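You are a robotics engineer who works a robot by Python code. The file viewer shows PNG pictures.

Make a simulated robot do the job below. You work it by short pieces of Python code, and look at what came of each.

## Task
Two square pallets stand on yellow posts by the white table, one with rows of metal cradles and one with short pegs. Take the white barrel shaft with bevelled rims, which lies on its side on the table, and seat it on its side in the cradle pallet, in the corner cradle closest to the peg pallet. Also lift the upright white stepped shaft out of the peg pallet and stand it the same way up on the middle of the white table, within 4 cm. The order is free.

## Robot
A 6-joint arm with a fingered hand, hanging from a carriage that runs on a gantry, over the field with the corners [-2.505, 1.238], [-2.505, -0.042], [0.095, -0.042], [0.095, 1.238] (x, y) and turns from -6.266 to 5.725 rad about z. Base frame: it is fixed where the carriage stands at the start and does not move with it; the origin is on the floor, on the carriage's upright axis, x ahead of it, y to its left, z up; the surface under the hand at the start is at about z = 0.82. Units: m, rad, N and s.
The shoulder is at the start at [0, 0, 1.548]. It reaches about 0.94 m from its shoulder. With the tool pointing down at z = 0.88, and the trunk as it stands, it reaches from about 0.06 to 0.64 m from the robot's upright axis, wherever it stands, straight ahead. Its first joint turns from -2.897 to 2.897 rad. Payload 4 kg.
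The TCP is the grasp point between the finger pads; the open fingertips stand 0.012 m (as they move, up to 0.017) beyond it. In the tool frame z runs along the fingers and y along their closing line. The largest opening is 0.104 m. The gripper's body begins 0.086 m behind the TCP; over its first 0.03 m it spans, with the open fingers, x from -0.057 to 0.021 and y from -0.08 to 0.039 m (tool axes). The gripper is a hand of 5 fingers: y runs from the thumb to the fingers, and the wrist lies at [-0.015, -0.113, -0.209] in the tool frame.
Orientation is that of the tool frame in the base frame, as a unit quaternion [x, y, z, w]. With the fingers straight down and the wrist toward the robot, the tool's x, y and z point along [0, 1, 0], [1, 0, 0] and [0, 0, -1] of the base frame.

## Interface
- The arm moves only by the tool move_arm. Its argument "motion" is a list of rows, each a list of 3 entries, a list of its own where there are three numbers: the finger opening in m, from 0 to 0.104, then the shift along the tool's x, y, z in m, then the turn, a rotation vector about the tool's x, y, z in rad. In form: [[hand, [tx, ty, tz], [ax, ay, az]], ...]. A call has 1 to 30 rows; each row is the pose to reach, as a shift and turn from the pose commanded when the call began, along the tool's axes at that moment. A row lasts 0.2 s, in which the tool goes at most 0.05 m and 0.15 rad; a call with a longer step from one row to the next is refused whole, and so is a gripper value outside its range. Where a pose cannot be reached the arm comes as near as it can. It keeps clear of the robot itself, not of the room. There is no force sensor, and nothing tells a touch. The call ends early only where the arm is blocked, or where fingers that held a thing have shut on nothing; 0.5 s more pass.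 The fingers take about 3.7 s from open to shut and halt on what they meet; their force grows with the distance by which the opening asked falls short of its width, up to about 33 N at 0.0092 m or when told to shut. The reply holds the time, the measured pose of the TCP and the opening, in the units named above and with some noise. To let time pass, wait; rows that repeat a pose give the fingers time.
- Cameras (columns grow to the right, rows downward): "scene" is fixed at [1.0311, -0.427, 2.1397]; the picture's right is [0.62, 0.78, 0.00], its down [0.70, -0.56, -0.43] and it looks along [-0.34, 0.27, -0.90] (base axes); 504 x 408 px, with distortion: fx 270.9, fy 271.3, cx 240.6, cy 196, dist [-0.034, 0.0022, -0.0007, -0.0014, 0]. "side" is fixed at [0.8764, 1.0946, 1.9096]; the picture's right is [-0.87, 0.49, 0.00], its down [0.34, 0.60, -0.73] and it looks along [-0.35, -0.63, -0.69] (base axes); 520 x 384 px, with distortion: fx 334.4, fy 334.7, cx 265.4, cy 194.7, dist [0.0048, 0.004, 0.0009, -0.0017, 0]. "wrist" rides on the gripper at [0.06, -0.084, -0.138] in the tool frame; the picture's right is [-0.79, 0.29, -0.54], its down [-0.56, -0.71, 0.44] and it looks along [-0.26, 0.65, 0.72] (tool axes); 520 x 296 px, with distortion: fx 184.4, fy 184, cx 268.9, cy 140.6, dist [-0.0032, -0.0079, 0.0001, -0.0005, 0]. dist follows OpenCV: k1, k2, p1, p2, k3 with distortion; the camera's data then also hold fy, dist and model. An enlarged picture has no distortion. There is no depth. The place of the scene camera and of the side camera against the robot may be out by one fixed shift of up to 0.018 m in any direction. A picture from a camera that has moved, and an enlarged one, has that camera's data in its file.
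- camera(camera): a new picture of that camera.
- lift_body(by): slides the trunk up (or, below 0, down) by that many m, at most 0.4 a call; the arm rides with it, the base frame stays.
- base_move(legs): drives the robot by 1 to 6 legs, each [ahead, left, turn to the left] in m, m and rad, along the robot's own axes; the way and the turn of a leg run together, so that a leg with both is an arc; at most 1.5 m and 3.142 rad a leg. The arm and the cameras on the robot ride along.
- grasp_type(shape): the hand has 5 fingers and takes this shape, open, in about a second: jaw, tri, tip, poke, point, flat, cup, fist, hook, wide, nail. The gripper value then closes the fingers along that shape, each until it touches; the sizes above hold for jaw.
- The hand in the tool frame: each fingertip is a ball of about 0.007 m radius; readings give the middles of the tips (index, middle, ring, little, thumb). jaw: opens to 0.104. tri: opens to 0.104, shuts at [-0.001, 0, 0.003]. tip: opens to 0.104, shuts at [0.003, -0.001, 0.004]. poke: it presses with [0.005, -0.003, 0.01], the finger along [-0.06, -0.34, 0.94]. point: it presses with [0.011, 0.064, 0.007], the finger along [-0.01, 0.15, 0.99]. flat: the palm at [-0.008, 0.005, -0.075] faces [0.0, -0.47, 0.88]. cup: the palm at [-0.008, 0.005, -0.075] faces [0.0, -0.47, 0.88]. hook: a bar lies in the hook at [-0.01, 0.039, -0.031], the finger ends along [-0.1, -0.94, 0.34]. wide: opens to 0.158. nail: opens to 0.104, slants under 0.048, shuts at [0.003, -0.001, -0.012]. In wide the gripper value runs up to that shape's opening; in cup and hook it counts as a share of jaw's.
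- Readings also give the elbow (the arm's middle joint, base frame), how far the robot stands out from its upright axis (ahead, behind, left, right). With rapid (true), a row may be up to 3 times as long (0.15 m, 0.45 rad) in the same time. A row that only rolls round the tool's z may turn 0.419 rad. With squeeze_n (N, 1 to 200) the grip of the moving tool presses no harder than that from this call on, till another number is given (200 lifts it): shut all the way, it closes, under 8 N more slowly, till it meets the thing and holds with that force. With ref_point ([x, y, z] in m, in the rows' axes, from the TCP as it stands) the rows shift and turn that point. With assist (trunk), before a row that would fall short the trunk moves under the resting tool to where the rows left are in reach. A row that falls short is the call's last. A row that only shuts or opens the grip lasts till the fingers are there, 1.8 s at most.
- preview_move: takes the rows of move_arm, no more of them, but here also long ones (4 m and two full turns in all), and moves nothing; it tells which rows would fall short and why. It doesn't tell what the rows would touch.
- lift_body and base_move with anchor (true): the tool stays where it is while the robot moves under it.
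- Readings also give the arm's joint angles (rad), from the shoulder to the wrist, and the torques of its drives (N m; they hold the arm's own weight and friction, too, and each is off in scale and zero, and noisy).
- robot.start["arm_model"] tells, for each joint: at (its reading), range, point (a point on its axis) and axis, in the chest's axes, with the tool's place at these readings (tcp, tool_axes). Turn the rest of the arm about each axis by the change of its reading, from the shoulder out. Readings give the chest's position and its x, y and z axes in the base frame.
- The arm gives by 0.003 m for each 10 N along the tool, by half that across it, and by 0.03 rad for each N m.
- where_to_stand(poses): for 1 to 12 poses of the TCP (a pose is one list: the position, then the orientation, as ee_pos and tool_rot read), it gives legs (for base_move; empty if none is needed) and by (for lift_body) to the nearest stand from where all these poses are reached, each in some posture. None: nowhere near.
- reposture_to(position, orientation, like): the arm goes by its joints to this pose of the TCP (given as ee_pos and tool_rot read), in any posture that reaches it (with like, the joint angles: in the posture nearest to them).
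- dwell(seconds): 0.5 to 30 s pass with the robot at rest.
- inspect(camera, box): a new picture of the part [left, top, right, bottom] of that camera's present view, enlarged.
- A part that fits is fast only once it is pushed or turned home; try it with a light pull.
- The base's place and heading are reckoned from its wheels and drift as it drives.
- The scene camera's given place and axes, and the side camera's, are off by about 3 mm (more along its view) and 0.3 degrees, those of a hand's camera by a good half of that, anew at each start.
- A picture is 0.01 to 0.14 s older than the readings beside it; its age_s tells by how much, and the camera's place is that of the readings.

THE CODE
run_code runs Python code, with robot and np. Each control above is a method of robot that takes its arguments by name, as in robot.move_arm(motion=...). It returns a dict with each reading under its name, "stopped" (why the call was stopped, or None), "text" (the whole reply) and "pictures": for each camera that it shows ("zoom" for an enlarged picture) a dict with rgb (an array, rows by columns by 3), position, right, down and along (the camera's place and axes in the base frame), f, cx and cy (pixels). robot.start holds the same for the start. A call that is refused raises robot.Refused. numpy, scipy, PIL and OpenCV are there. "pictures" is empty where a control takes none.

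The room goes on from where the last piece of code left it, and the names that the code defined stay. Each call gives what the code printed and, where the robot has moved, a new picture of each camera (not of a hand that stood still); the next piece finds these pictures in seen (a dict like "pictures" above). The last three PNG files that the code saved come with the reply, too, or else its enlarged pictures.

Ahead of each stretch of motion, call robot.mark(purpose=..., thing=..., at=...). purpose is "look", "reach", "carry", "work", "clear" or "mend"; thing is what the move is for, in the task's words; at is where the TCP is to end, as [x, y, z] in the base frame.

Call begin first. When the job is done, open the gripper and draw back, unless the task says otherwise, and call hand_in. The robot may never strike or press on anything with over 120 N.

Request:
begin()

```text
The code runs in /workdir/runs/start0.
t: 0.0
ee_pos: [0.5033, 0.2321, 1.0965]
tool_rot: [0.707, 0.707, 0.0, 0.0]
gripper_width: 0.1038
shape: jaw
fingertips: [[0.011, 0.0587, 0.0035], [-0.0103, 0.0595, 0.0037], [-0.0308, 0.0592, 0.0001], [-0.0553, 0.0554, -0.018], [0.0003, -0.0594, 0.0023]]
joint angles: [-0.684, 0.435, 0.0, 1.602, 1.421, -1.176, -0.831]
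joint torques: [0.32, 17.57, -1.06, 7.61, -0.96, 0.62, -0.09]
elbow: [0.1483, 0.1219, 1.2235]
trunk travel left (down, up): [-0.499, 0.099]
robot x, y, heading: [0.0026, 0.0007, -0.004]
stands out: [0.578, 0.1, 0.334, 0.1]
chest position: [0.0013, 0.0001, 1.5482]
chest axes: [[1.0, 0.0, 0.0], [0.0, 1.0, 0.0], [0.0, 0.0, 1.0]]
at 0 s; pictures: scene, wrist, side
```

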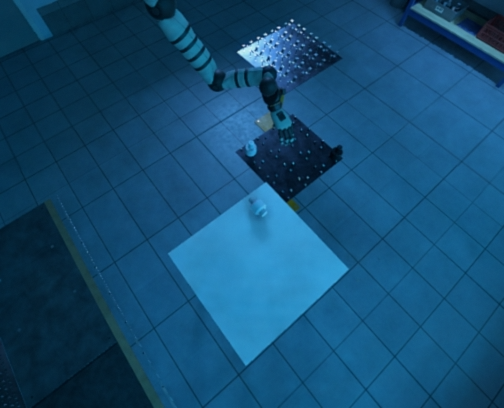

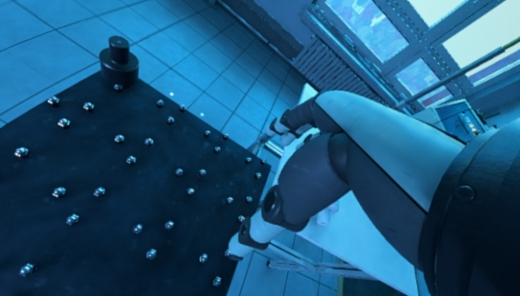

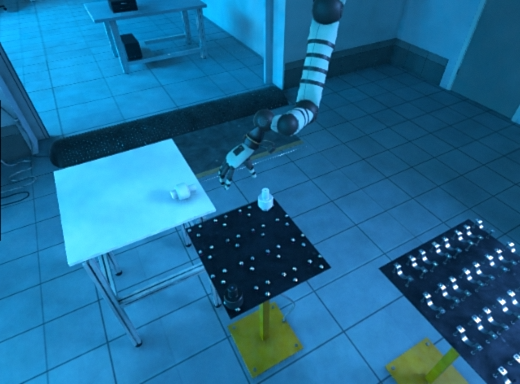

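```python
print(robot.start.keys())
print(robot.start['arm_model'])
for k,v in robot.start['pictures'].items():
    print(k,{a:b for a,b in v.items() if a!='rgb'})
from PIL import Image
def zoom(cam,box,name):
    r=robot.inspect(camera=cam,box=box)
    p=r['pictures']['zoom']
    Image.fromarray(np.asarray(p['rgb']).astype(np.uint8)).save(name+'.png')
    print(name,p['rgb'].shape,{a:b for a,b in p.items() if a!='rgb'})
    return p
Z={}
Z['a']=zoom('scene',[225,175,295,235],'a')
Z['b']=zoom('side',[150,165,220,220],'b')
Z['c']=zoom('side',[235,175,300,225],'c')
```

```text
dict_keys(['stopped', 'text', 't', 'ee_pos', 'tool_rot', 'gripper_width', 'shape', 'fingertips', 'joint angles', 'joint torques', 'elbow', 'trunk travel left (down, up)', 'robot x, y, heading', 'stands out', 'chest position', 'chest axes', 'pictures', 'arm_model'])
{'at': [-0.68487, 0.43406, 0.0, 1.60291, 1.42087, -1.17565, -0.8306], 'range': [[-2.86234, 2.86234], [-1.15192, 2.16421], [0.0, 0.0], [0.03491, 2.56563], [-1.46608, 1.46608], [-2.00713, 2.00713], [-3.00197, 3.00197]], 'point': [[0.0, 0.0, 0.1028], [0.0, 0.0, 0.0], [0.0367, 0.03, -0.1023], [0.1488, 0.1215, -0.3253], [0.332, 0.2712, -0.2482], [0.389, 0.2179, -0.243], [0.4311, 0.2179, -0.2989]], 'axis': [[0.0, 0.0, -1.0], [0.6325, -0.7745, 0.0], [0.0, 0.0, 0.0], [0.6325, -0.7745, 0.0], [0.3481, 0.2843, -0.8933], [-0.5897, -0.6744, -0.4444], [0.6018, 0.0, -0.7986]], 'slides': [False, False, False, False, False, False, False], 'tcp': [0.5025, 0.2329, -0.4522], 'tool_axes': [[0.0, 1.0, 0.0], [1.0, 0.0, 0.0], [0.0, 0.0, -1.0]]}
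scene {'position': array([ 1.0311, -0.427 ,  2.1397]), 'right': array([0.6227, 0.7824, 0.    ]), 'down': array([ 0.7049, -0.561 , -0.434 ]), 'along': array([-0.3396,  0.2703, -0.9009]), 'f': 270.9, 'cx': 240.6, 'cy': 196.0, 'fy': 271.3, 'dist': array([-0.034 ,  0.0022, -0.0007, -0.0014,  0.    ]), 'model': 'radial', 'age_s': 0.101}
wrist {'position': array([0.4187, 0.294 , 1.2345]), 'right': array([ 0.2891, -0.7882,  0.5433]), 'down': array([-0.7064, -0.5587, -0.4347]), 'along': array([ 0.6461, -0.2582, -0.7183]), 'f': 184.4, 'cx': 268.9, 'cy': 140.6, 'fy': 184.0, 'dist': array([-0.0032, -0.0079,  0.0001, -0.0005,  0.    ]), 'model': 'radial', 'age_s': 0.04}
side {'position': array([0.8764, 1.0946, 1.9096]), 'right': array([-0.8734,  0.487 ,  0.    ]), 'down': array([ 0.3352,  0.6011, -0.7254]), 'along': array([-0.3533, -0.6336, -0.6883]), 'f': 334.4, 'cx': 265.4, 'cy': 194.7, 'fy': 334.7, 'dist': array([ 0.0048,  0.004 ,  0.0009, -0.0017,  0.    ]), 'model': 'radial', 'age_s': 0.055}
a (408, 504, 3) {'position': array([ 1.0311, -0.427 ,  2.1397]), 'right': array([0.6227, 0.7824, 0.    ]), 'down': array([ 0.7049, -0.561 , -0.434 ]), 'along': array([-0.3396,  0.2703, -0.9009]), 'f': 1841.5, 'cx': 119.5, 'cy': 142.9, 'age_s': 0.101}
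b (385, 520, 3) {'position': array([0.8764, 1.0946, 1.9096]), 'right': array([-0.8734,  0.487 ,  0.    ]), 'down': array([ 0.3352,  0.6011, -0.7254]), 'along': array([-0.3533, -0.6336, -0.6883]), 'f': 2347.1, 'cx': 823.2, 'cy': 207.9, 'age_s': 0.055}
c (385, 520, 3) {'position': array([0.8764, 1.0946, 1.9096]), 'right': array([-0.8734,  0.487 ,  0.    ]), 'down': array([ 0.3352,  0.6011, -0.7254]), 'along': array([-0.3533, -0.6336, -0.6883]), 'f': 2575.8, 'cx': 243.6, 'cy': 151.9, 'age_s': 0.055}
at 0 s; pictures: a.png, b.png, c.png
```

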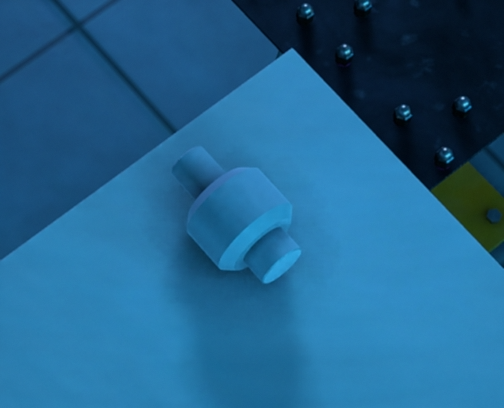

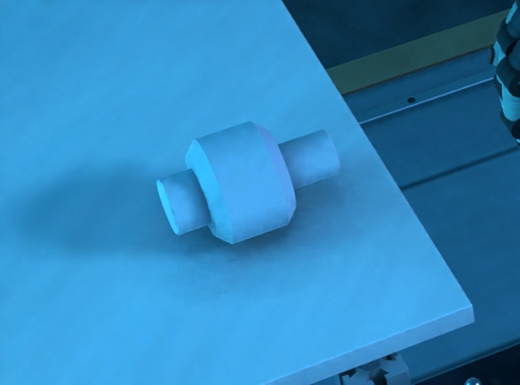

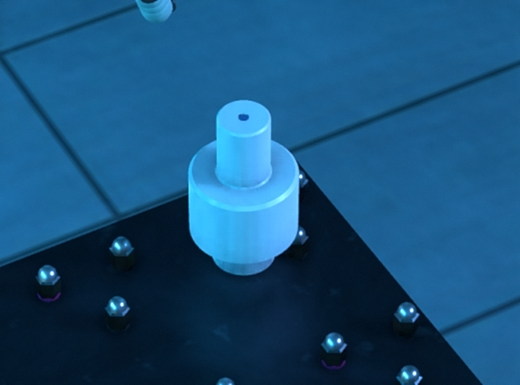

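```python
Z['d']=zoom('side',[370,205,520,384],'d')
Z['e']=zoom('scene',[228,10,348,110],'e')
Z['f']=zoom('scene',[228,105,348,205],'f')
```

```text
d (385, 520, 3) {'position': array([0.8764, 1.0946, 1.9096]), 'right': array([-0.8734,  0.487 ,  0.    ]), 'down': array([ 0.3352,  0.6011, -0.7254]), 'along': array([-0.3533, -0.6336, -0.6883]), 'f': 721.9, 'cx': -47.9, 'cy': -21.8, 'age_s': 0.055}
e (408, 504, 3) {'position': array([ 1.0311, -0.427 ,  2.1397]), 'right': array([0.6227, 0.7824, 0.    ]), 'down': array([ 0.7049, -0.561 , -0.434 ]), 'along': array([-0.3396,  0.2703, -0.9009]), 'f': 1067.3, 'cx': 59.9, 'cy': 747.4, 'age_s': 0.101}
f (408, 504, 3) {'position': array([ 1.0311, -0.427 ,  2.1397]), 'right': array([0.6227, 0.7824, 0.    ]), 'down': array([ 0.7049, -0.561 , -0.434 ]), 'along': array([-0.3396,  0.2703, -0.9009]), 'f': 1097.4, 'cx': 57.5, 'cy': 371.4, 'age_s': 0.101}
at 0 s; pictures: d.png, e.png, f.png
```

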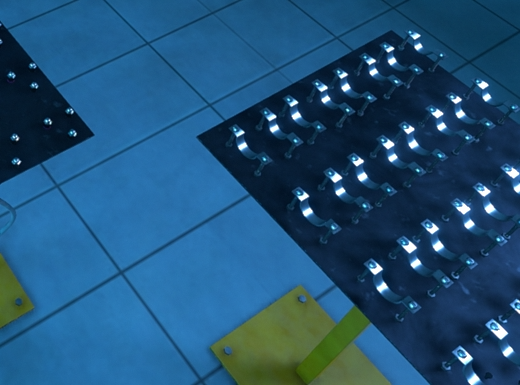

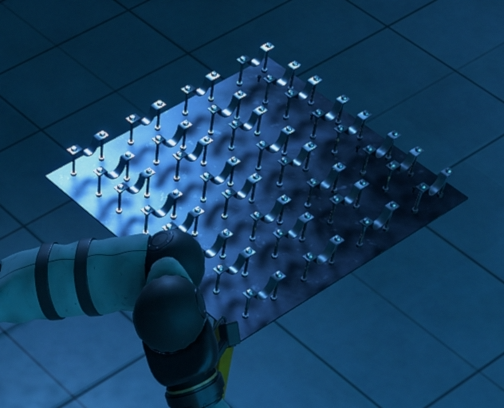

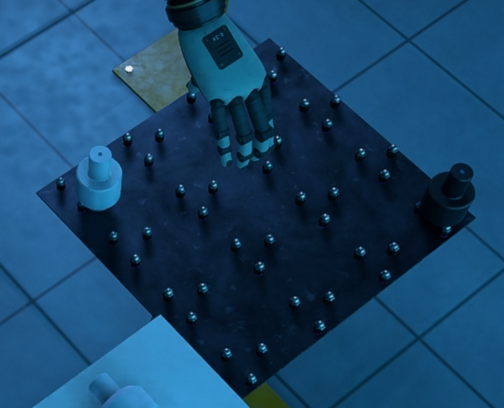

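```python
Z['g']=zoom('side',[372,235,452,295],'g')
Z['h']=zoom('scene',[265,55,325,105],'h')
Z['i']=zoom('scene',[230,128,275,168],'i')
```

```text
g (385, 520, 3) {'position': array([0.8764, 1.0946, 1.9096]), 'right': array([-0.8734,  0.487 ,  0.    ]), 'down': array([ 0.3352,  0.6011, -0.7254]), 'along': array([-0.3533, -0.6336, -0.6883]), 'f': 2150.0, 'cx': -683.2, 'cy': -258.5, 'age_s': 0.055}
h (408, 504, 3) {'position': array([ 1.0311, -0.427 ,  2.1397]), 'right': array([0.6227, 0.7824, 0.    ]), 'down': array([ 0.7049, -0.561 , -0.434 ]), 'along': array([-0.3396,  0.2703, -0.9009]), 'f': 2154.8, 'cx': -186.2, 'cy': 1133.3, 'age_s': 0.101}
i (408, 504, 3) {'position': array([ 1.0311, -0.427 ,  2.1397]), 'right': array([0.6227, 0.7824, 0.    ]), 'down': array([ 0.7049, -0.561 , -0.434 ]), 'along': array([-0.3396,  0.2703, -0.9009]), 'f': 2758.2, 'cx': 130.3, 'cy': 693.1, 'age_s': 0.101}
at 0 s; pictures: g.png, h.png, i.png
```

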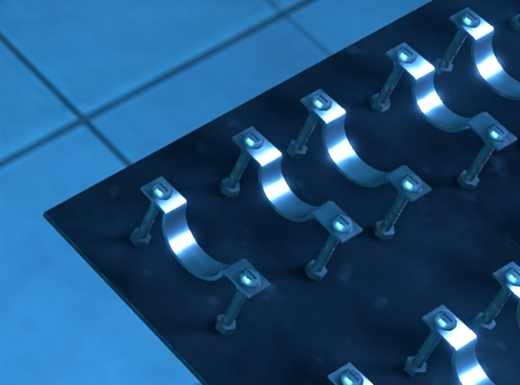

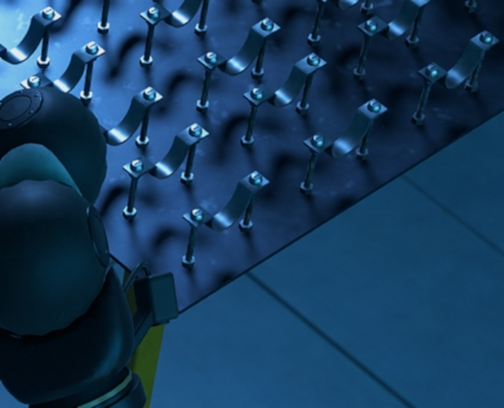

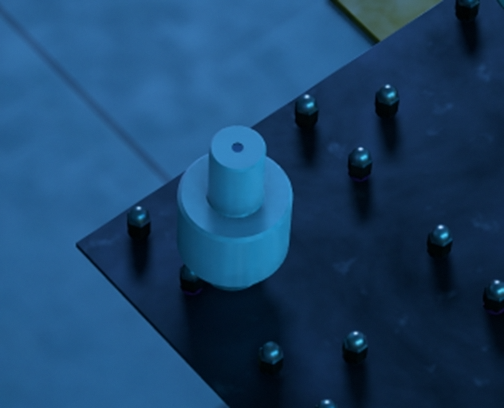

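```python
import cv2
np.set_printoptions(precision=4,suppress=True)
S=robot.start['pictures']
def ray(p,u,v):
    fx=p['f'];fy=p.get('fy',fx)
    x=(u-p['cx'])/fx;y=(v-p['cy'])/fy
    if 'dist' in p:
        K=np.array([[fx,0,p['cx']],[0,fy,p['cy']],[0,0,1]])
        x,y=cv2.undistortPoints(np.array([[[u,v]]],float),K,np.array(p['dist']))[0,0]
    d=np.array(p['along'])+x*np.array(p['right'])+y*np.array(p['down'])
    return np.array(p['position']),d/np.linalg.norm(d)
def proj(p,X):
    d=np.array(X)-p['position']
    x=d@p['right'];y=d@p['down'];z=d@p['along']
    x=x/z;y=y/z
    if 'dist' in p:
        k1,k2,p1,p2,k3=p['dist'];r2=x*x+y*y
        q=1+k1*r2+k2*r2*r2
        x,y=x*q+2*p1*x*y+p2*(r2+2*x*x),y*q+p1*(r2+2*y*y)+2*p2*x*y
    return np.stack([p['cx']+p['f']*x,p['cy']+p.get('fy',p['f'])*y],-1)
def tri(*obs):
    A=np.zeros((3,3));b=np.zeros(3);R=[]
    for p,u,v in obs:
        o,d=ray(p,u,v);M=np.eye(3)-np.outer(d,d);A+=M;b+=M@o;R.append((M,o))
    X=np.linalg.solve(A,b)
    return X,[round(float(np.linalg.norm(M@(X-o))),4) for M,o in R]
def atz(p,u,v,z):
    o,d=ray(p,u,v);return o+d*(z-o[2])/d[2]
print('table corner',tri((Z['a'],292,48),(Z['b'],472,305)))
print('step top',tri((Z['i'],237.5,147),(Z['c'],243.5,117.5)))
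print('peg pallet corner',tri((Z['i'],76,244),(Z['c'],291,153)))
print('barrel end +',tri((Z['a'],282,267),(Z['b'],167,207)))
for a,b in [((168,253),(171,139)),((246,365),(54,172)),((349,268),(68,265))]:
    print('table',tri((S['scene'],*a),(S['side'],*b)))
print('peg corner',tri((Z['f'],269,39),(Z['d'],94,135)))
for z in [0.82,0.85]:
    print(z,[atz(Z['d'],*q,z) for q in [(197,136),(392,31)]])
    print(z,[atz(Z['e'],*q,z) for q in [(46,176),(263,55),(468,197)]])
    print(z,[atz(Z['f'],*q,z) for q in [(36,193),(269,39),(476,216)]])
```

```text
table corner (array([0.574 , 0.1102, 0.8725]), [0.001, 0.001])
step top (array([0.364 , 0.1782, 0.9412]), [0.0017, 0.0017])
peg pallet corner (array([0.2978, 0.1178, 0.8329]), [0.0011, 0.0011])
barrel end + (array([ 0.717 , -0.0274,  0.9071]), [0.0002, 0.0002])
table (array([ 0.5754, -0.5014,  0.8701]), [0.0025, 0.0025])
table (array([ 1.1587, -0.5007,  0.8699]), [0.0009, 0.0009])
table (array([1.1579, 0.1158, 0.8744]), [0.001, 0.001])
peg corner (array([0.2984, 0.5757, 0.8332]), [0.0023, 0.0023])
0.82 [array([0.1349, 0.661 , 0.82  ]), array([-0.389 ,  0.6642,  0.82  ])]
0.82 [array([-0.4002,  0.6793,  0.82  ]), array([-0.4144,  1.2417,  0.82  ]), array([0.1248, 1.2468, 0.82  ])]
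0.82 [array([0.2898, 0.1232, 0.82  ]), array([0.2883, 0.5867, 0.82  ]), array([0.7136, 0.5919, 0.82  ])]
0.85 [array([0.1553, 0.673 , 0.85  ]), array([-0.3542,  0.676 ,  0.85  ])]
0.85 [array([-0.3677,  0.6542,  0.85  ]), array([-0.3816,  1.2038,  0.85  ]), array([0.1454, 1.2088, 0.85  ])]
0.85 [array([0.3067, 0.1107, 0.85  ]), array([0.3052, 0.5636, 0.85  ]), array([0.7208, 0.5687, 0.85  ])]
at 0 s; pictures: none, as the robot has not moved
```

```python
zp=0.833
print('side bases');
for q in [(141,239),(226,327),(231,189),(316,273),(298,149),(385,232),(380,105),(469,182)]:
    print(atz(Z['g'],*q,zp))
print('scene bases')
for q in [(188,262),(246,226),(129,213),(187,178),(306,189),(362,154),(418,119),(471,87)]:
    print(atz(Z['h'],*q,zp))
print(proj(Z['h'],[0.143,0.666,zp]))
for z in [0.87,0.88,0.89,0.9]:
    print(z,[atz(Z['g'],*q,z) for q in [(162,191),(249,278),(253,141),(340,223)]])
print(tri((Z['g'],350,377),(Z['h'],197,215)))
print(tri((Z['g'],444,320),(Z['h'],137,166)))
Z['j']=zoom('side',[385,245,440,292],'j')
```

```text
side bases
[0.1086 0.7075 0.833 ]
[0.1091 0.7738 0.833 ]
[0.0363 0.708  0.833 ]
[0.0372 0.7736 0.833 ]
[-0.021   0.7068  0.833 ]
[-0.0198  0.7737  0.833 ]
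[-0.0908  0.7081  0.833 ]
[-0.0918  0.7737  0.833 ]
scene bases
[0.1007 0.7133 0.833 ]
[0.1004 0.7801 0.833 ]
[0.0275 0.7132 0.833 ]
[0.0273 0.7802 0.833 ]
[0.1003 0.8506 0.833 ]
[0.0997 0.918  0.833 ]
[0.0992 0.9869 0.833 ]
[0.0997 1.0523 0.833 ]
[180.7501 317.0572]
0.87 [array([0.1009, 0.7029, 0.87  ]), array([0.1011, 0.7688, 0.87  ]), array([0.0285, 0.7032, 0.87  ]), array([0.0285, 0.7681, 0.87  ])]
0.88 [array([0.1084, 0.7067, 0.88  ]), array([0.1085, 0.7719, 0.88  ]), array([0.0366, 0.707 , 0.88  ]), array([0.0366, 0.7712, 0.88  ])]
0.89 [array([0.1158, 0.7104, 0.89  ]), array([0.116, 0.775, 0.89 ]), array([0.0448, 0.7108, 0.89  ]), array([0.0448, 0.7744, 0.89  ])]
0.9 [array([0.1233, 0.7142, 0.9   ]), array([0.1234, 0.7782, 0.9   ]), array([0.0529, 0.7145, 0.9   ]), array([0.053 , 0.7775, 0.9   ])]
(array([0.0208, 0.8137, 0.7683]), [0.0028, 0.0028])
(array([-0.059 ,  0.8143,  0.7675]), [0.0026, 0.0026])
j (385, 520, 3) {'position': array([0.8764, 1.0946, 1.9096]), 'right': array([-0.8734,  0.487 ,  0.    ]), 'down': array([ 0.3352,  0.6011, -0.7254]), 'along': array([-0.3533, -0.6336, -0.6883]), 'f': 2745.2, 'cx': -948.3, 'cy': -411.9, 'age_s': 0.055}
at 0 s; pictures: j.png
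```

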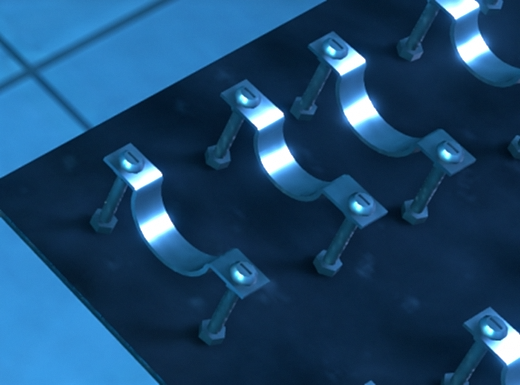

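```python
for a,b in [((162,191),(197,215)),((249,278),(256,179)),((253,141),(137,166)),((340,223),(196,130)),
  ((141,239),(188,262)),((226,327),(246,226)),((231,189),(129,213)),((316,273),(187,178))]:
    print(tri((Z['g'],*a),(Z['h'],*b)))
from scipy.spatial.transform import Rotation as Rot
Z['k']=zoom('scene',[262,100,312,150],'k')
Z['l']=zoom('side',[205,135,275,195],'l')
from PIL import ImageDraw
def overlay(p,pts,name,scale=2,col=(255,0,0),r=2,gain=1):
    a=np.clip(np.asarray(p['rgb']).astype(float)*gain,0,255).astype(np.uint8)
    im=Image.fromarray(a);im=im.resize((im.width*scale,im.height*scale),Image.BICUBIC)
    d=ImageDraw.Draw(im)
    for X in pts:
        u,v=(proj(p,X)+0.5)*scale-0.5
        d.ellipse([u-r,v-r,u+r,v+r],fill=col)
    im.save(name+'.png')
R0=Rot.from_quat(robot.start['tool_rot']).as_matrix();p0=np.array(robot.start['ee_pos'])
tips=[p0+R0@np.array(t) for t in robot.start['fingertips']]
overlay(Z['k'],tips,'k');overlay(Z['l'],tips,'l')
```

```text
(array([0.1077, 0.7078, 0.8849]), [0.0034, 0.0034])
(array([0.1083, 0.773 , 0.8856]), [0.0035, 0.0035])
(array([0.0355, 0.7078, 0.8844]), [0.0037, 0.0037])
(array([0.0368, 0.7725, 0.8865]), [0.004, 0.004])
(array([0.1074, 0.7082, 0.8369]), [0.0032, 0.0032])
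(array([0.1077, 0.7744, 0.8371]), [0.0035, 0.0035])
(array([0.0344, 0.7084, 0.8363]), [0.0035, 0.0035])
(array([0.0354, 0.7742, 0.8371]), [0.0039, 0.0039])
k (408, 504, 3) {'position': array([ 1.0311, -0.427 ,  2.1397]), 'right': array([0.6227, 0.7824, 0.    ]), 'down': array([ 0.7049, -0.561 , -0.434 ]), 'along': array([-0.3396,  0.2703, -0.9009]), 'f': 2189.1, 'cx': -125.8, 'cy': 779.7, 'age_s': 0.101}
l (385, 520, 3) {'position': array([0.8764, 1.0946, 1.9096]), 'right': array([-0.8734,  0.487 ,  0.    ]), 'down': array([ 0.3352,  0.6011, -0.7254]), 'along': array([-0.3533, -0.6336, -0.6883]), 'f': 2147.1, 'cx': 422.6, 'cy': 383.0, 'age_s': 0.055}
at 0 s; pictures: k.png, l.png
```

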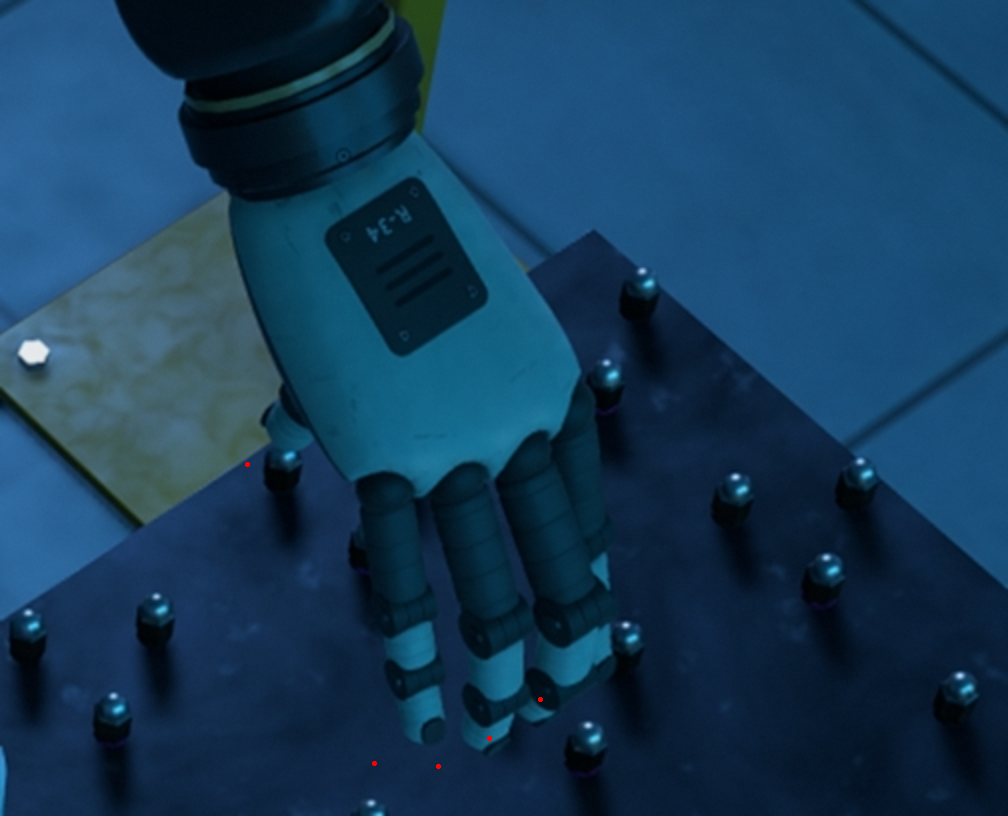

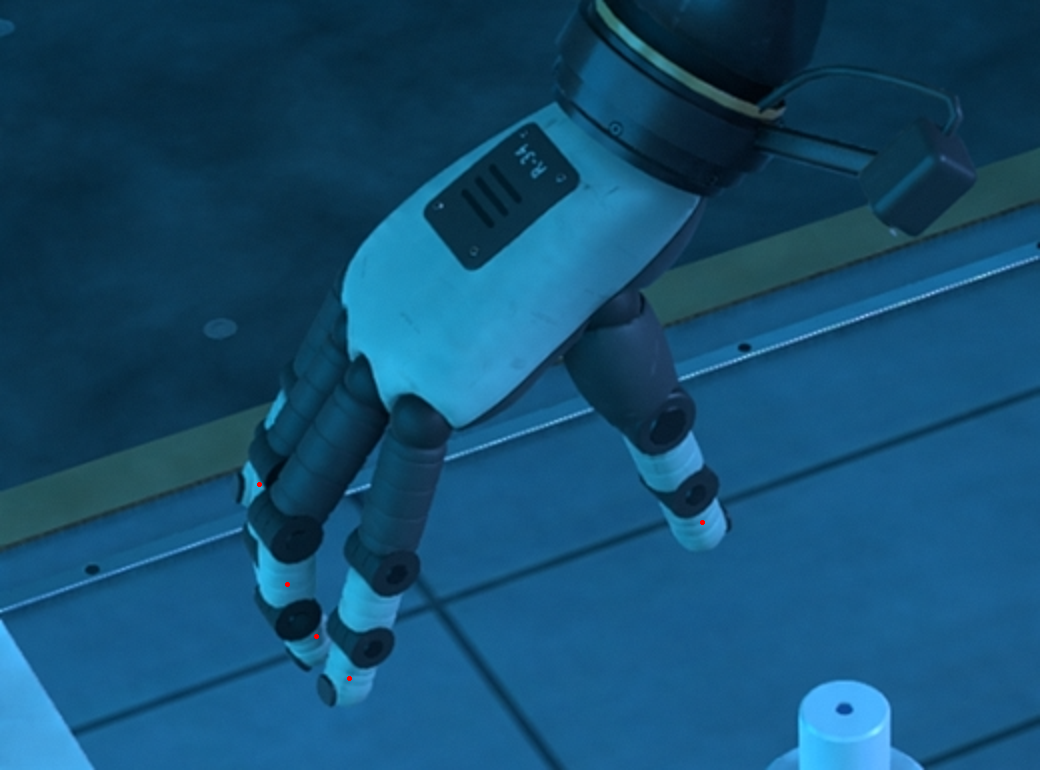

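```python
Z['w1']=zoom('wrist',[0,20,270,175],'w1')
Z['w2']=zoom('wrist',[0,140,270,296],'w2')
Z['m']=zoom('side',[180,185,340,325],'m')
```

```text
w1 (295, 520, 3) {'position': array([0.4187, 0.294 , 1.2345]), 'right': array([ 0.2891, -0.7882,  0.5433]), 'down': array([-0.7064, -0.5587, -0.4347]), 'along': array([ 0.6461, -0.2582, -0.7183]), 'f': 324.6, 'cx': 515.9, 'cy': 231.3, 'age_s': 0.04}
w2 (295, 520, 3) {'position': array([0.4187, 0.294 , 1.2345]), 'right': array([ 0.2891, -0.7882,  0.5433]), 'down': array([-0.7064, -0.5587, -0.4347]), 'along': array([ 0.6461, -0.2582, -0.7183]), 'f': 309.7, 'cx': 512.8, 'cy': 1.0, 'age_s': 0.04}
m (385, 520, 3) {'position': array([0.8764, 1.0946, 1.9096]), 'right': array([-0.8734,  0.487 ,  0.    ]), 'down': array([ 0.3352,  0.6011, -0.7254]), 'along': array([-0.3533, -0.6336, -0.6883]), 'f': 922.0, 'cx': 274.4, 'cy': 26.8, 'age_s': 0.055}
at 0 s; pictures: w1.png, w2.png, m.png
```

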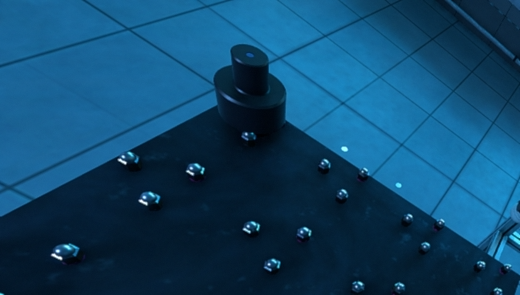

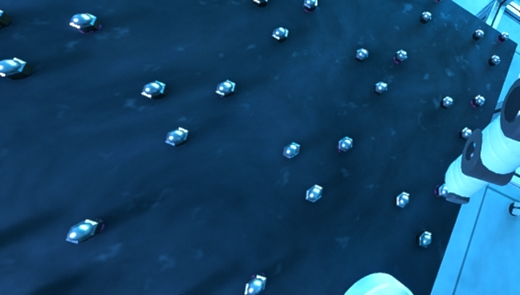

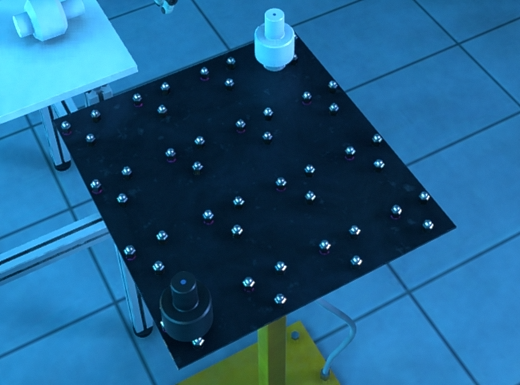

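```python
pm=[(66,126),(95,115),(90,138),(138,98),(165,87),(162,109),(205,72),(231,61),(229,82),(96,185),(126,171),(122,198),(171,153),(199,141),(197,166),(240,124),(267,112),(267,136),(307,96),(332,85),(334,107),(130,250),(162,235),(158,266),(208,215),(238,201),(237,230),(281,182),(309,169),(310,196),(350,151),(377,138),(379,164),(248,283),(280,267),(280,299),(325,245),(355,230),(357,260),(397,210),(425,196),(429,224),(198,340)]
pf=[(61,183),(127,137),(159,134),(148,159),(113,236),(147,231),(135,259),(180,189),(213,185),(203,212),(168,293),(203,288),(191,317),(236,243),(269,239),(259,267),(227,353),(262,348),(252,378),(294,301),(329,296),(320,326),(301,197),(334,192),(325,218),(360,251),(393,247),(385,275),(361,153),(393,149),(385,174),(304,104),(335,100),(327,123),(280,52),(272,75),(267,166)]
pw1=[(128,159),(195,170),(149,199),(66,252),(249,137),(324,165),(364,173),(342,195),(251,228),(304,234),(272,265),(407,219),(440,224),(425,247),(358,287),(399,288),(480,266),(506,269)]
pw2=[(153,89),(226,88),(177,136),(83,231),(255,285),(291,150),(345,144),(314,193),(403,199),(425,239),(362,54),(401,56),(381,88),(447,102),(479,101),(466,133),(426,17),(478,34),(503,37),(495,60)]
s0=np.array([0.006,0.013,0.012])
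Pm=np.array([atz(Z['m'],*q,0.847) for q in pm])
print(Pm[:,:2])
tracks=[[('side',Z['m'],q)] for q in pm]
for cam,key,L,z,s in [('scene','f',pf,0.847,0),('wrist','w1',pw1,0.835,s0),('wrist','w2',pw2,0.835,s0)]:
    for q in L:
        X=atz(Z[key],*q,z)+s
        d=np.linalg.norm(Pm-X,axis=1);i=d.argmin()
        print(key,q,i,(X-Pm[i]).round(4))
        if d[i]<0.018: tracks[i].append((cam,Z[key],q))
```

```text
[[0.7103 0.1531]
 [0.6642 0.1538]
 [0.6871 0.1926]
 [0.5934 0.1535]
 [0.5474 0.1526]
 [0.5703 0.1923]
 [0.4784 0.1539]
 [0.431  0.1523]
 [0.4549 0.1919]
 [0.7106 0.2779]
 [0.664  0.2756]
 [0.687  0.3167]
 [0.5938 0.2771]
 [0.5482 0.2767]
 [0.5709 0.3171]
 [0.4799 0.2771]
 [0.4328 0.2759]
 [0.4556 0.3173]
 [0.3628 0.2773]
 [0.3166 0.2764]
 [0.3382 0.317 ]
 [0.7099 0.4004]
 [0.663  0.3997]
 [0.6872 0.441 ]
 [0.5944 0.4009]
 [0.5475 0.4003]
 [0.5707 0.442 ]
 [0.4789 0.4011]
 [0.4324 0.4006]
 [0.4553 0.442 ]
 [0.363  0.4015]
 [0.3147 0.4003]
 [0.3392 0.4422]
 [0.5956 0.5208]
 [0.5478 0.5204]
 [0.5707 0.561 ]
 [0.4786 0.5205]
 [0.4307 0.5201]
 [0.4537 0.5608]
 [0.3622 0.5209]
 [0.3144 0.5206]
 [0.3371 0.5612]
 [0.6865 0.5606]]
f (61, 183) 7 [-0.1174 -0.0019  0.    ]
f (127, 137) 19 [-0.0065 -0.0002  0.    ]
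f (159, 134) 20 [-0.0031 -0.0008 -0.    ]
f (148, 159) 18 [-0.0037 -0.0027  0.    ]
f (113, 236) 7 [-0.0027 -0.001   0.    ]
f (147, 231) 8 [-0.0034  0.0017  0.    ]
f (135, 259) 6 [-0.0025 -0.0028  0.    ]
f (180, 189) 16 [-0.0057  0.0004  0.    ]
f (213, 185) 17 [-0.0044  0.0003  0.    ]
f (203, 212) 15 [-0.0033 -0.0013  0.    ]
f (168, 293) 4 [-0.0026 -0.0013  0.    ]
f (203, 288) 5 [-0.0018  0.0013  0.    ]
f (191, 317) 3 [-0.0016 -0.0023  0.    ]
f (236, 243) 13 [-0.0049  0.0007  0.    ]
f (269, 239) 14 [-0.0039  0.0005  0.    ]
f (259, 267) 12 [-0.0023 -0.0013 -0.    ]
f (227, 353) 1 [-0.0024 -0.0013  0.    ]
f (262, 348) 2 [-0.0019  0.001   0.    ]
f (252, 378) 0 [-0.0011  0.0002  0.    ]
f (294, 301) 10 [-0.0039  0.0006 -0.    ]
f (329, 296) 11 [-0.0031  0.0019  0.    ]
f (320, 326) 9 [-0.0014 -0.0012  0.    ]
f (301, 197) 25 [-0.0034  0.001   0.    ]
f (334, 192) 26 [-0.0037  0.0019  0.    ]
f (325, 218) 24 [-0.0038  0.002  -0.    ]
f (360, 251) 22 [-0.0035  0.0028 -0.    ]
f (393, 247) 23 [-0.0039  0.0018 -0.    ]
f (385, 275) 21 [-0.002   0.0012  0.    ]
f (361, 153) 34 [-0.005   0.0022  0.    ]
f (393, 149) 35 [-0.004  0.003  0.   ]
f (385, 174) 33 [-0.0053  0.0022  0.    ]
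f (304, 104) 37 [-0.0035  0.0003  0.    ]
f (335, 100) 38 [-0.0033  0.0008  0.    ]
f (327, 123) 36 [-0.0052  0.0018  0.    ]
f (280, 52) 41 [-0.0045  0.0001  0.    ]
f (272, 75) 39 [-0.0045  0.0001  0.    ]
f (267, 166) 27 [-0.004  -0.0006  0.    ]
w1 (128, 159) 35 [-0.002   0.0001  0.    ]
w1 (195, 170) 33 [-0.0028 -0.0005  0.    ]
w1 (149, 199) 34 [-0.0024 -0.0001  0.    ]
w1 (66, 252) 36 [-0.0006 -0.0007  0.    ]
w1 (249, 137) 42 [-0.0258 -0.0412  0.    ]
w1 (324, 165) 23 [-0.0022  0.0013  0.    ]
w1 (364, 173) 21 [-0.0004  0.0008  0.    ]
w1 (342, 195) 22 [-0.0012  0.0015  0.    ]
w1 (251, 228) 26 [-0.0019 -0.0002  0.    ]
w1 (304, 234) 24 [-0.0021 -0.0005  0.    ]
w1 (272, 265) 25 [-0.0015  0.0008  0.    ]
w1 (407, 219) 11 [-0.0021  0.0027  0.    ]
w1 (440, 224) 9 [-0.0017 -0.0002  0.    ]
w1 (425, 247) 10 [-0.0013  0.0025  0.    ]
w1 (358, 287) 14 [-0.001  0.001  0.   ]
w1 (399, 288) 12 [-0.0002  0.0009  0.    ]
w1 (480, 266) 2 [-0.0016  0.0026  0.    ]
w1 (506, 269) 0 [-0.0031  0.0018  0.    ]
w2 (153, 89) 29 [-0.0009  0.0003  0.    ]
w2 (226, 88) 27 [-0.0007 -0.0005  0.    ]
w2 (177, 136) 28 [-0.0011  0.0006  0.    ]
w2 (83, 231) 30 [-0.0006 -0.0009  0.    ]
w2 (255, 285) 18 [0.0002 0.0005 0.    ]
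w2 (291, 150) 17 [-0.0008  0.001   0.    ]
w2 (345, 144) 15 [-0.0014  0.0006  0.    ]
w2 (314, 193) 16 [-0.0014  0.0016  0.    ]
w2 (403, 199) 8 [0.0007 0.0022 0.    ]
w2 (425, 239) 7 [0.0007 0.001  0.    ]
w2 (362, 54) 14 [-0.0009  0.0012  0.    ]
w2 (401, 56) 12 [-0.0014  0.0006  0.    ]
w2 (381, 88) 13 [-0.0025  0.0006  0.    ]
w2 (447, 102) 5 [-0.0005  0.0029  0.    ]
w2 (479, 101) 3 [-0.0006  0.0001  0.    ]
w2 (466, 133) 4 [-0.0006  0.0015  0.    ]
w2 (426, 17) 10 [-0.0028  0.0018  0.    ]
w2 (478, 34) 2 [-0.0019  0.0035  0.    ]
w2 (503, 37) 0 [-0.0036  0.0023  0.    ]
w2 (495, 60) 1 [-0.002  -0.0001  0.    ]
at 0 s; pictures: none, as the robot has not moved
```

```python
from scipy.optimize import least_squares
T=[t for t in tracks if len(t)>1]
wt=[0.4]*len(T)
for a,b in [((162,191),(197,215)),((249,278),(256,179)),((253,141),(137,166)),((340,223),(196,130)),
  ((141,239),(188,262)),((226,327),(246,226)),((231,189),(129,213)),((316,273),(187,178))]:
    T.append([('side',Z['g'],a),('scene',Z['h'],b)]);wt.append(1)
T+=[[('scene',Z['a'],(292,48)),('side',Z['b'],(472,305))],
    [('scene',Z['i'],(237.5,147)),('side',Z['c'],(243.5,117.5))],
    [('scene',Z['a'],(282,267)),('side',Z['b'],(167,207))],
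    [('scene',Z['f'],(269,39)),('side',Z['m'],(456,227))],
    [('scene',Z['f'],(462,172)),('side',Z['m'],(183.5,282)),('wrist',Z['w1'],(250,55.5))],
    [('scene',Z['e'],(46,176)),('side',Z['d'],(392,31))]];wt+=[1,1,1,1,1,0.5]
for a,b in [((168,253),(171,139)),((246,365),(54,172)),((349,268),(68,265))]:
    T.append([('scene',S['scene'],a),('side',S['side'],b)]);wt.append(0.3)
known=[(tips[0],'side',Z['l'],(351/2,683/2)),(tips[4],'side',Z['l'],(699/2,529/2)),
       (tips[3],'scene',Z['k'],(424/2,722/2)),(tips[2],'scene',Z['k'],(485/2,730/2)),(tips[1],'scene',Z['k'],(537/2,702/2)),(tips[4],'scene',Z['k'],(290/2,428/2))]
cams=['scene','side','wrist']
def corr(p,cam,x):
    i=cams.index(cam);q=dict(p)
    R=Rot.from_rotvec(x[6+6*i:9+6*i]).as_matrix()
    q['position']=p['position']+x[3+6*i:6+6*i]-(x[:3] if i<2 else 0)
    for k in['right','down','along']:q[k]=R@p[k]
    return q
def res(x):
    r=[x[:3]/0.02]
    for i in range(3):
        k=1 if i<2 else 0.6
        r+=[x[3+6*i:6+6*i]/(0.0025*k),x[6+6*i:9+6*i]/(0.004*k)]
    X=x[21:].reshape(-1,3);cache={}
    def C(p,c):
        if id(p) not in cache:cache[id(p)]=corr(p,c,x)
        return cache[id(p)]
    for t,Xi,w in zip(T,X,wt):
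        for c,p,q in t:
            r.append(w*(proj(C(p,c),Xi)-q)/p['f']/(0.0005 if c!='wrist' else 0.0015))
    for Xi,c,p,q in known:
        r.append((proj(C(p,c),Xi)-q)/p['f']/0.001)
    return np.concatenate(r)
X0=np.array([tri(*[(p,*q) for c,p,q in t])[0] for t in T])
x0=np.concatenate([s0,np.zeros(18),X0.ravel()])
sol=least_squares(res,x0);xc=sol.x
print(sol.cost,xc[:3]);print(xc[3:21].reshape(3,6));print(xc[21:].reshape(-1,3)[-17:]);print(xc[21:].reshape(-1,3)[:-17,2].mean())
def cam_of(p): return 'scene' if abs(p['position'][2]-2.1397)<1e-3 else 'side'
def CC(p): return corr(p,cam_of(p),xc)
```

```text
14.136662533902452 [0.005  0.0088 0.008 ]
[[-0.0008 -0.     -0.0007 -0.0039 -0.0014 -0.0007]
 [ 0.0007 -0.0001  0.0006  0.0005  0.0019  0.0015]
 [-0.0009 -0.0007  0.0024 -0.0003 -0.0001  0.0001]]
[[ 0.1006  0.6961  0.8709]
 [ 0.1009  0.7616  0.8713]
 [ 0.0283  0.6961  0.8706]
 [ 0.0294  0.7611  0.8725]
 [ 0.1001  0.6966  0.8226]
 [ 0.1002  0.763   0.8225]
 [ 0.027   0.6967  0.8222]
 [ 0.0278  0.7627  0.8226]
 [ 0.5689  0.0971  0.8603]
 [ 0.3586  0.1653  0.9296]
 [ 0.7124 -0.0405  0.8952]
 [ 0.2913  0.5637  0.819 ]
 [ 0.6804  0.5221  0.9292]
 [-0.3899  0.6555  0.8184]
 [ 0.5699 -0.5151  0.8598]
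 [ 1.1557 -0.5149  0.857 ]
 [ 1.1546  0.1031  0.8609]]
0.8339622017437546
at 0 s; pictures: none, as the robot has not moved
```

```python
def rings(c,ax,prof,n=60):
    ax=np.array(ax,float);ax/=np.linalg.norm(ax)
    e1=np.cross(ax,[0.3,0.2,1]);e1/=np.linalg.norm(e1);e2=np.cross(ax,e1)
    t=np.linspace(0,2*np.pi,n,endpoint=False)
    return np.concatenate([np.array(c)+ax*s+r*(np.outer(np.cos(t),e1)+np.outer(np.sin(t),e2)) for s,r in prof])
A=CC(Z['a']);B=CC(Z['b'])
print(tri((A,188,160),(B,331,152)))
e1=np.array([0.7124,-0.0405,0.8952]);e2=tri((A,188,160),(B,331,152))[0]
cb=(e1+e2)/2;ab=e1-e2;L=np.linalg.norm(ab);print(cb,L,np.degrees(np.arctan2(ab[1],ab[0])))
profB=[(-L/2,0.017),(L/2,0.017),(-0.026,0.028),(0.026,0.028),(-0.019,0.035),(0.019,0.035)]
overlay(A,rings(cb,ab,profB),'a',r=1);overlay(B,rings(cb,ab,profB),'b',r=1)
profS=[(0.9296,0.016),(0.891,0.016),(0.891,0.033),(0.848,0.033),(0.82,0.019)]
overlay(CC(Z['c']),rings([0.3586,0.1653,0],[0,0,1],profS),'c',r=1)
```

```text
(array([ 0.6048, -0.0394,  0.8954]), [0.0001, 0.0001])
[ 0.6586 -0.0399  0.8953] 0.10765065336450454 -0.5936555833456942
at 0 s; pictures: a.png, b.png, c.png
```

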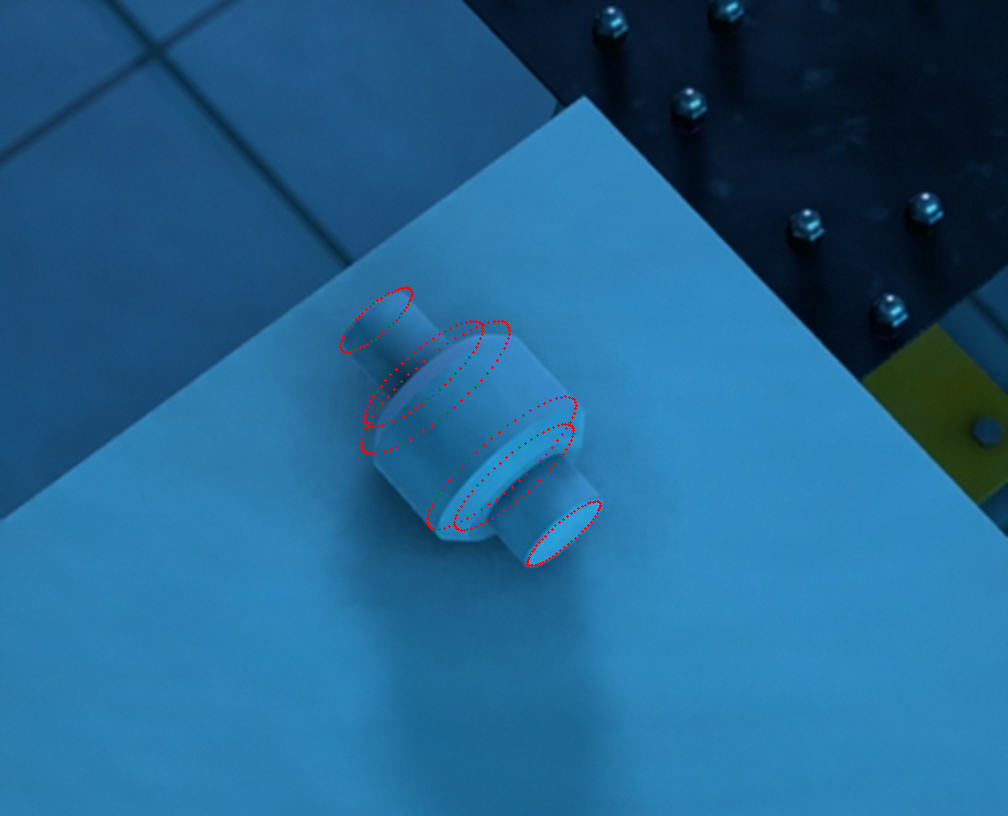

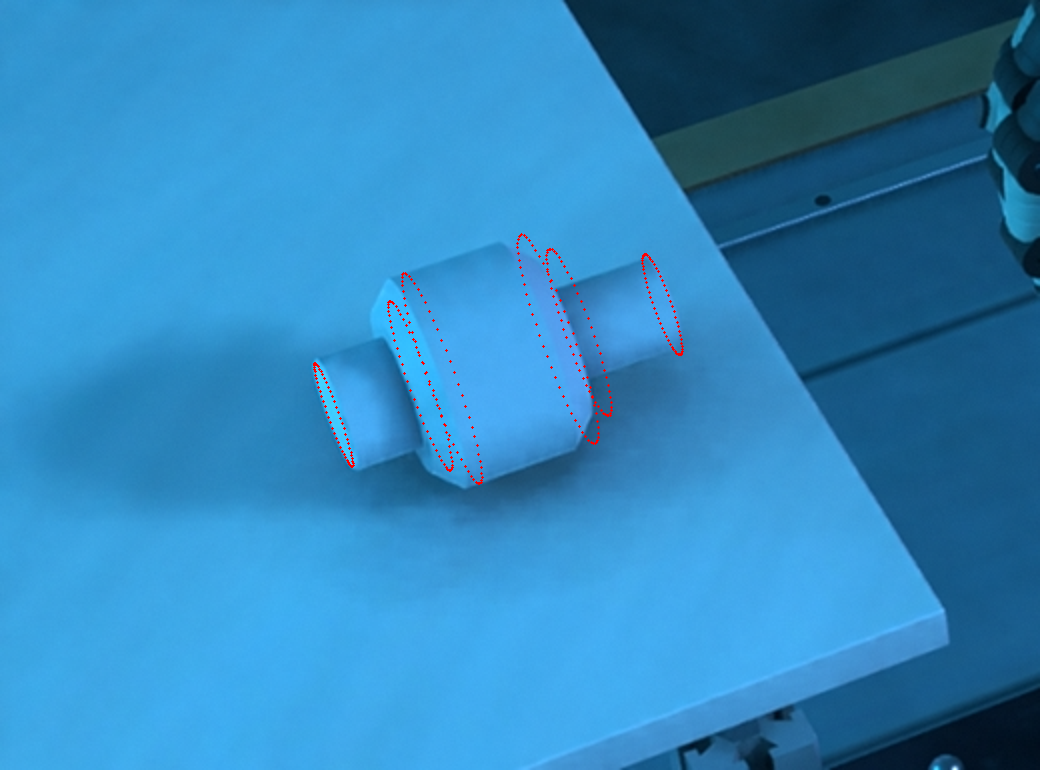

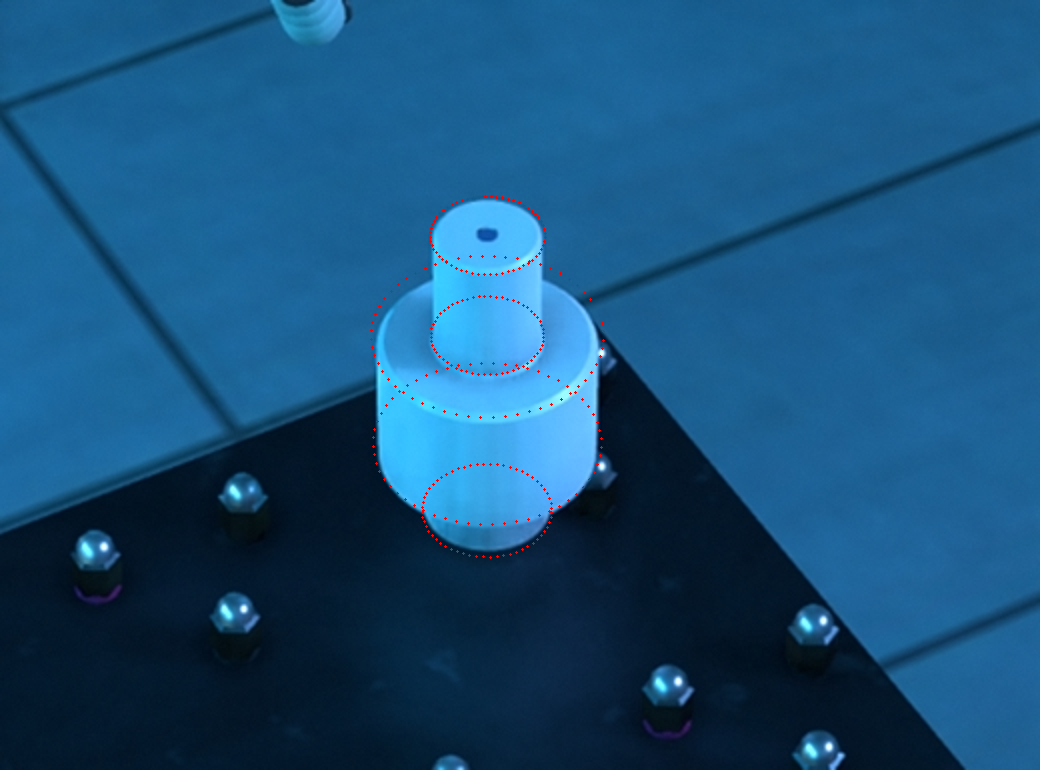

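```python
AM=robot.start['arm_model']
q_at=np.array(AM['at']);rng=np.array(AM['range']);JP=np.array(AM['point']);JA=np.array(AM['axis'])
idx=[0,1,3,4,5,6]
def fk(q,pts=False):
    R=np.eye(3);t=np.zeros(3);P=[]
    for i in range(7):
        P.append(R@JP[i]+t)
        if i==2: continue
        Ri=Rot.from_rotvec(JA[i]/np.linalg.norm(JA[i])*(q[i]-q_at[i])).as_matrix()
        t=t+R@(JP[i]-Ri@JP[i]);R=R@Ri
    out=(R@np.array(AM['tcp'])+t,R@np.array(AM['tool_axes']).T)
    return out+(np.array(P),) if pts else out
def ik(p,R,chest,q0,head=0):
    Rc=Rot.from_euler('z',head).as_matrix()
    pl=Rc.T@(np.array(p)-chest);Rl=Rc.T@R
    def f(x):
        q=np.zeros(7);q[idx]=x;a,b=fk(q)
        return np.concatenate([a-pl,0.3*Rot.from_matrix(b@Rl.T).as_rotvec()])
    s=least_squares(f,np.clip(np.array(q0)[idx],rng[idx,0]+1e-4,rng[idx,1]-1e-4),bounds=(rng[idx,0],rng[idx,1]),max_nfev=60)
    q=np.zeros(7);q[idx]=s.x
    return q,np.linalg.norm(s.fun)
Rd=np.array([[0,1,0],[1,0,0],[0,0,-1.]]).T
def ori(yaw,tilty=0,tiltx=0):
    return Rot.from_euler('z',yaw,degrees=True).as_matrix()@Rd@Rot.from_euler('y',tilty,degrees=True).as_matrix()@Rot.from_euler('x',tiltx,degrees=True).as_matrix()
def allik(p,R,chest,n=12):
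    rs=np.random.RandomState(0);out=[]
    for k in range(n):
        q0=q_at if k==0 else rs.uniform(rng[:,0],rng[:,1])
        q,e=ik(p,R,chest,q0)
        if e<1e-4 and not any(np.abs(q-o).max()<0.02 for o in out):out.append(q)
    return [o.round(2).tolist() for o in out]
for chest in [np.array([0.09,0,1.35])]:
    for yaw in [-60,-30,0,30,60]:
        print('pickS',yaw,allik([0.3586,0.165,0.91],ori(yaw),chest))
        print('placeS',yaw,allik([0.863,-0.206,0.95],ori(yaw),chest))
    for yaw in [-90,90]:
      for ty in [0,-25]:
        print('pickB',yaw,ty,allik([0.665,-0.04,0.895],ori(yaw,ty),chest))
        print('placeB',yaw,ty,allik([0.0645,0.729,0.867],ori(yaw,ty),chest))
print(ori(90,-25))
```

```text
pickS -60 []
placeS -60 []
pickS -30 []
placeS -30 []
pickS 0 [[-0.42, -0.18, 0.0, 2.45, -1.22, -1.84, 1.55]]
placeS 0 []
pickS 30 [[-0.55, -0.35, 0.0, 2.47, 0.15, -1.47, -0.13]]
placeS 30 []
pickS 60 [[-0.58, -0.13, 0.0, 2.4, 1.21, -1.87, -1.58]]
placeS 60 []
pickB -90 0 []
placeB -90 0 []
pickB -90 -25 []
placeB -90 -25 []
pickB 90 0 []
placeB 90 0 [[-1.59, 0.78, 0.0, 0.81, 0.02, -0.94, -0.0]]
pickB 90 -25 []
placeB 90 -25 [[-1.81, 0.94, 0.0, 0.44, 0.64, -0.66, -0.49]]
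[[-0.9063  0.      0.4226]
 [ 0.      1.     -0.    ]
 [-0.4226  0.     -0.9063]]
at 0 s; pictures: none, as the robot has not moved
```

```python
import time
t0=time.time()
for cz in [1.25,1.15]:
  chest=np.array([0.09,-0.035,cz]);print('chest',chest)
  for yaw in [-30,-10,15]:
        print('pickS',yaw,allik([0.3586,0.165,0.91],ori(yaw+40),chest,5))
        print('placeS',yaw,allik([0.863,-0.206,0.95],ori(yaw),chest,5))
for chest in [np.array([0.09,-0.035,1.25]),np.array([0.09,0.15,1.25]),np.array([0.09,0.3,1.25]),np.array([0.09,0.45,1.25])]:
  print('chest',chest)
  for yaw,sg in [(-90,-1),(90,1)]:
      for ty in [0,20,-20]:
        print('pickB',yaw,ty,allik([0.665,-0.04,0.895],ori(yaw,ty),chest,5))
print(time.time()-t0)
def pose(p,R): return list(map(float,p))+Rot.from_matrix(R).as_quat().tolist()
for ps in [[pose([0.863,-0.206,0.95],ori(-12))],[pose([0.665,-0.04,0.895],ori(90))],[pose([0.665,-0.04,0.895],ori(-90))]]:
    print(robot.where_to_stand(poses=ps)['text'])
```

```text
chest [ 0.09  -0.035  1.25 ]
pickS -30 []
placeS -30 [[0.13, 1.18, 0.0, 0.56, 0.51, -1.08, -0.14]]
pickS -10 []
placeS -10 [[0.26, 1.13, 0.0, 0.67, -0.13, -1.15, 0.05]]
pickS 15 []
placeS 15 []
chest [ 0.09  -0.035  1.15 ]
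pickS -30 []
placeS -30 [[0.11, 1.34, 0.0, 0.54, 0.7, -1.19, -0.33]]
pickS -10 []
placeS -10 [[0.28, 1.25, 0.0, 0.73, -0.25, -1.33, 0.17]]
pickS 15 []
placeS 15 []
chest [ 0.09  -0.035  1.25 ]
pickB -90 0 []
pickB -90 20 []
pickB -90 -20 []
pickB 90 0 []
pickB 90 20 []
pickB 90 -20 []
chest [0.09 0.15 1.25]
pickB -90 0 []
pickB -90 20 []
pickB -90 -20 []
pickB 90 0 []
pickB 90 20 []
pickB 90 -20 []
chest [0.09 0.3  1.25]
pickB -90 0 []
pickB -90 20 [[0.29, 0.77, 0.0, 1.26, 1.46, -1.04, -0.19]]
pickB -90 -20 []
pickB 90 0 []
pickB 90 20 []
pickB 90 -20 []
chest [0.09 0.45 1.25]
pickB -90 0 []
pickB -90 20 [[0.56, 0.89, 0.0, 0.94, 0.83, -1.05, 0.25]]
pickB -90 -20 []
pickB 90 0 []
pickB 90 20 []
pickB 90 -20 []
4.168644428253174
legs: None
by: None
legs: [[0.0953, -0.0393, 0.0]]
by: -0.2
legs: [[0.0953, 0.225, 0.0]]
by: -0.2
at 0 s; pictures: scene, wrist, side
```

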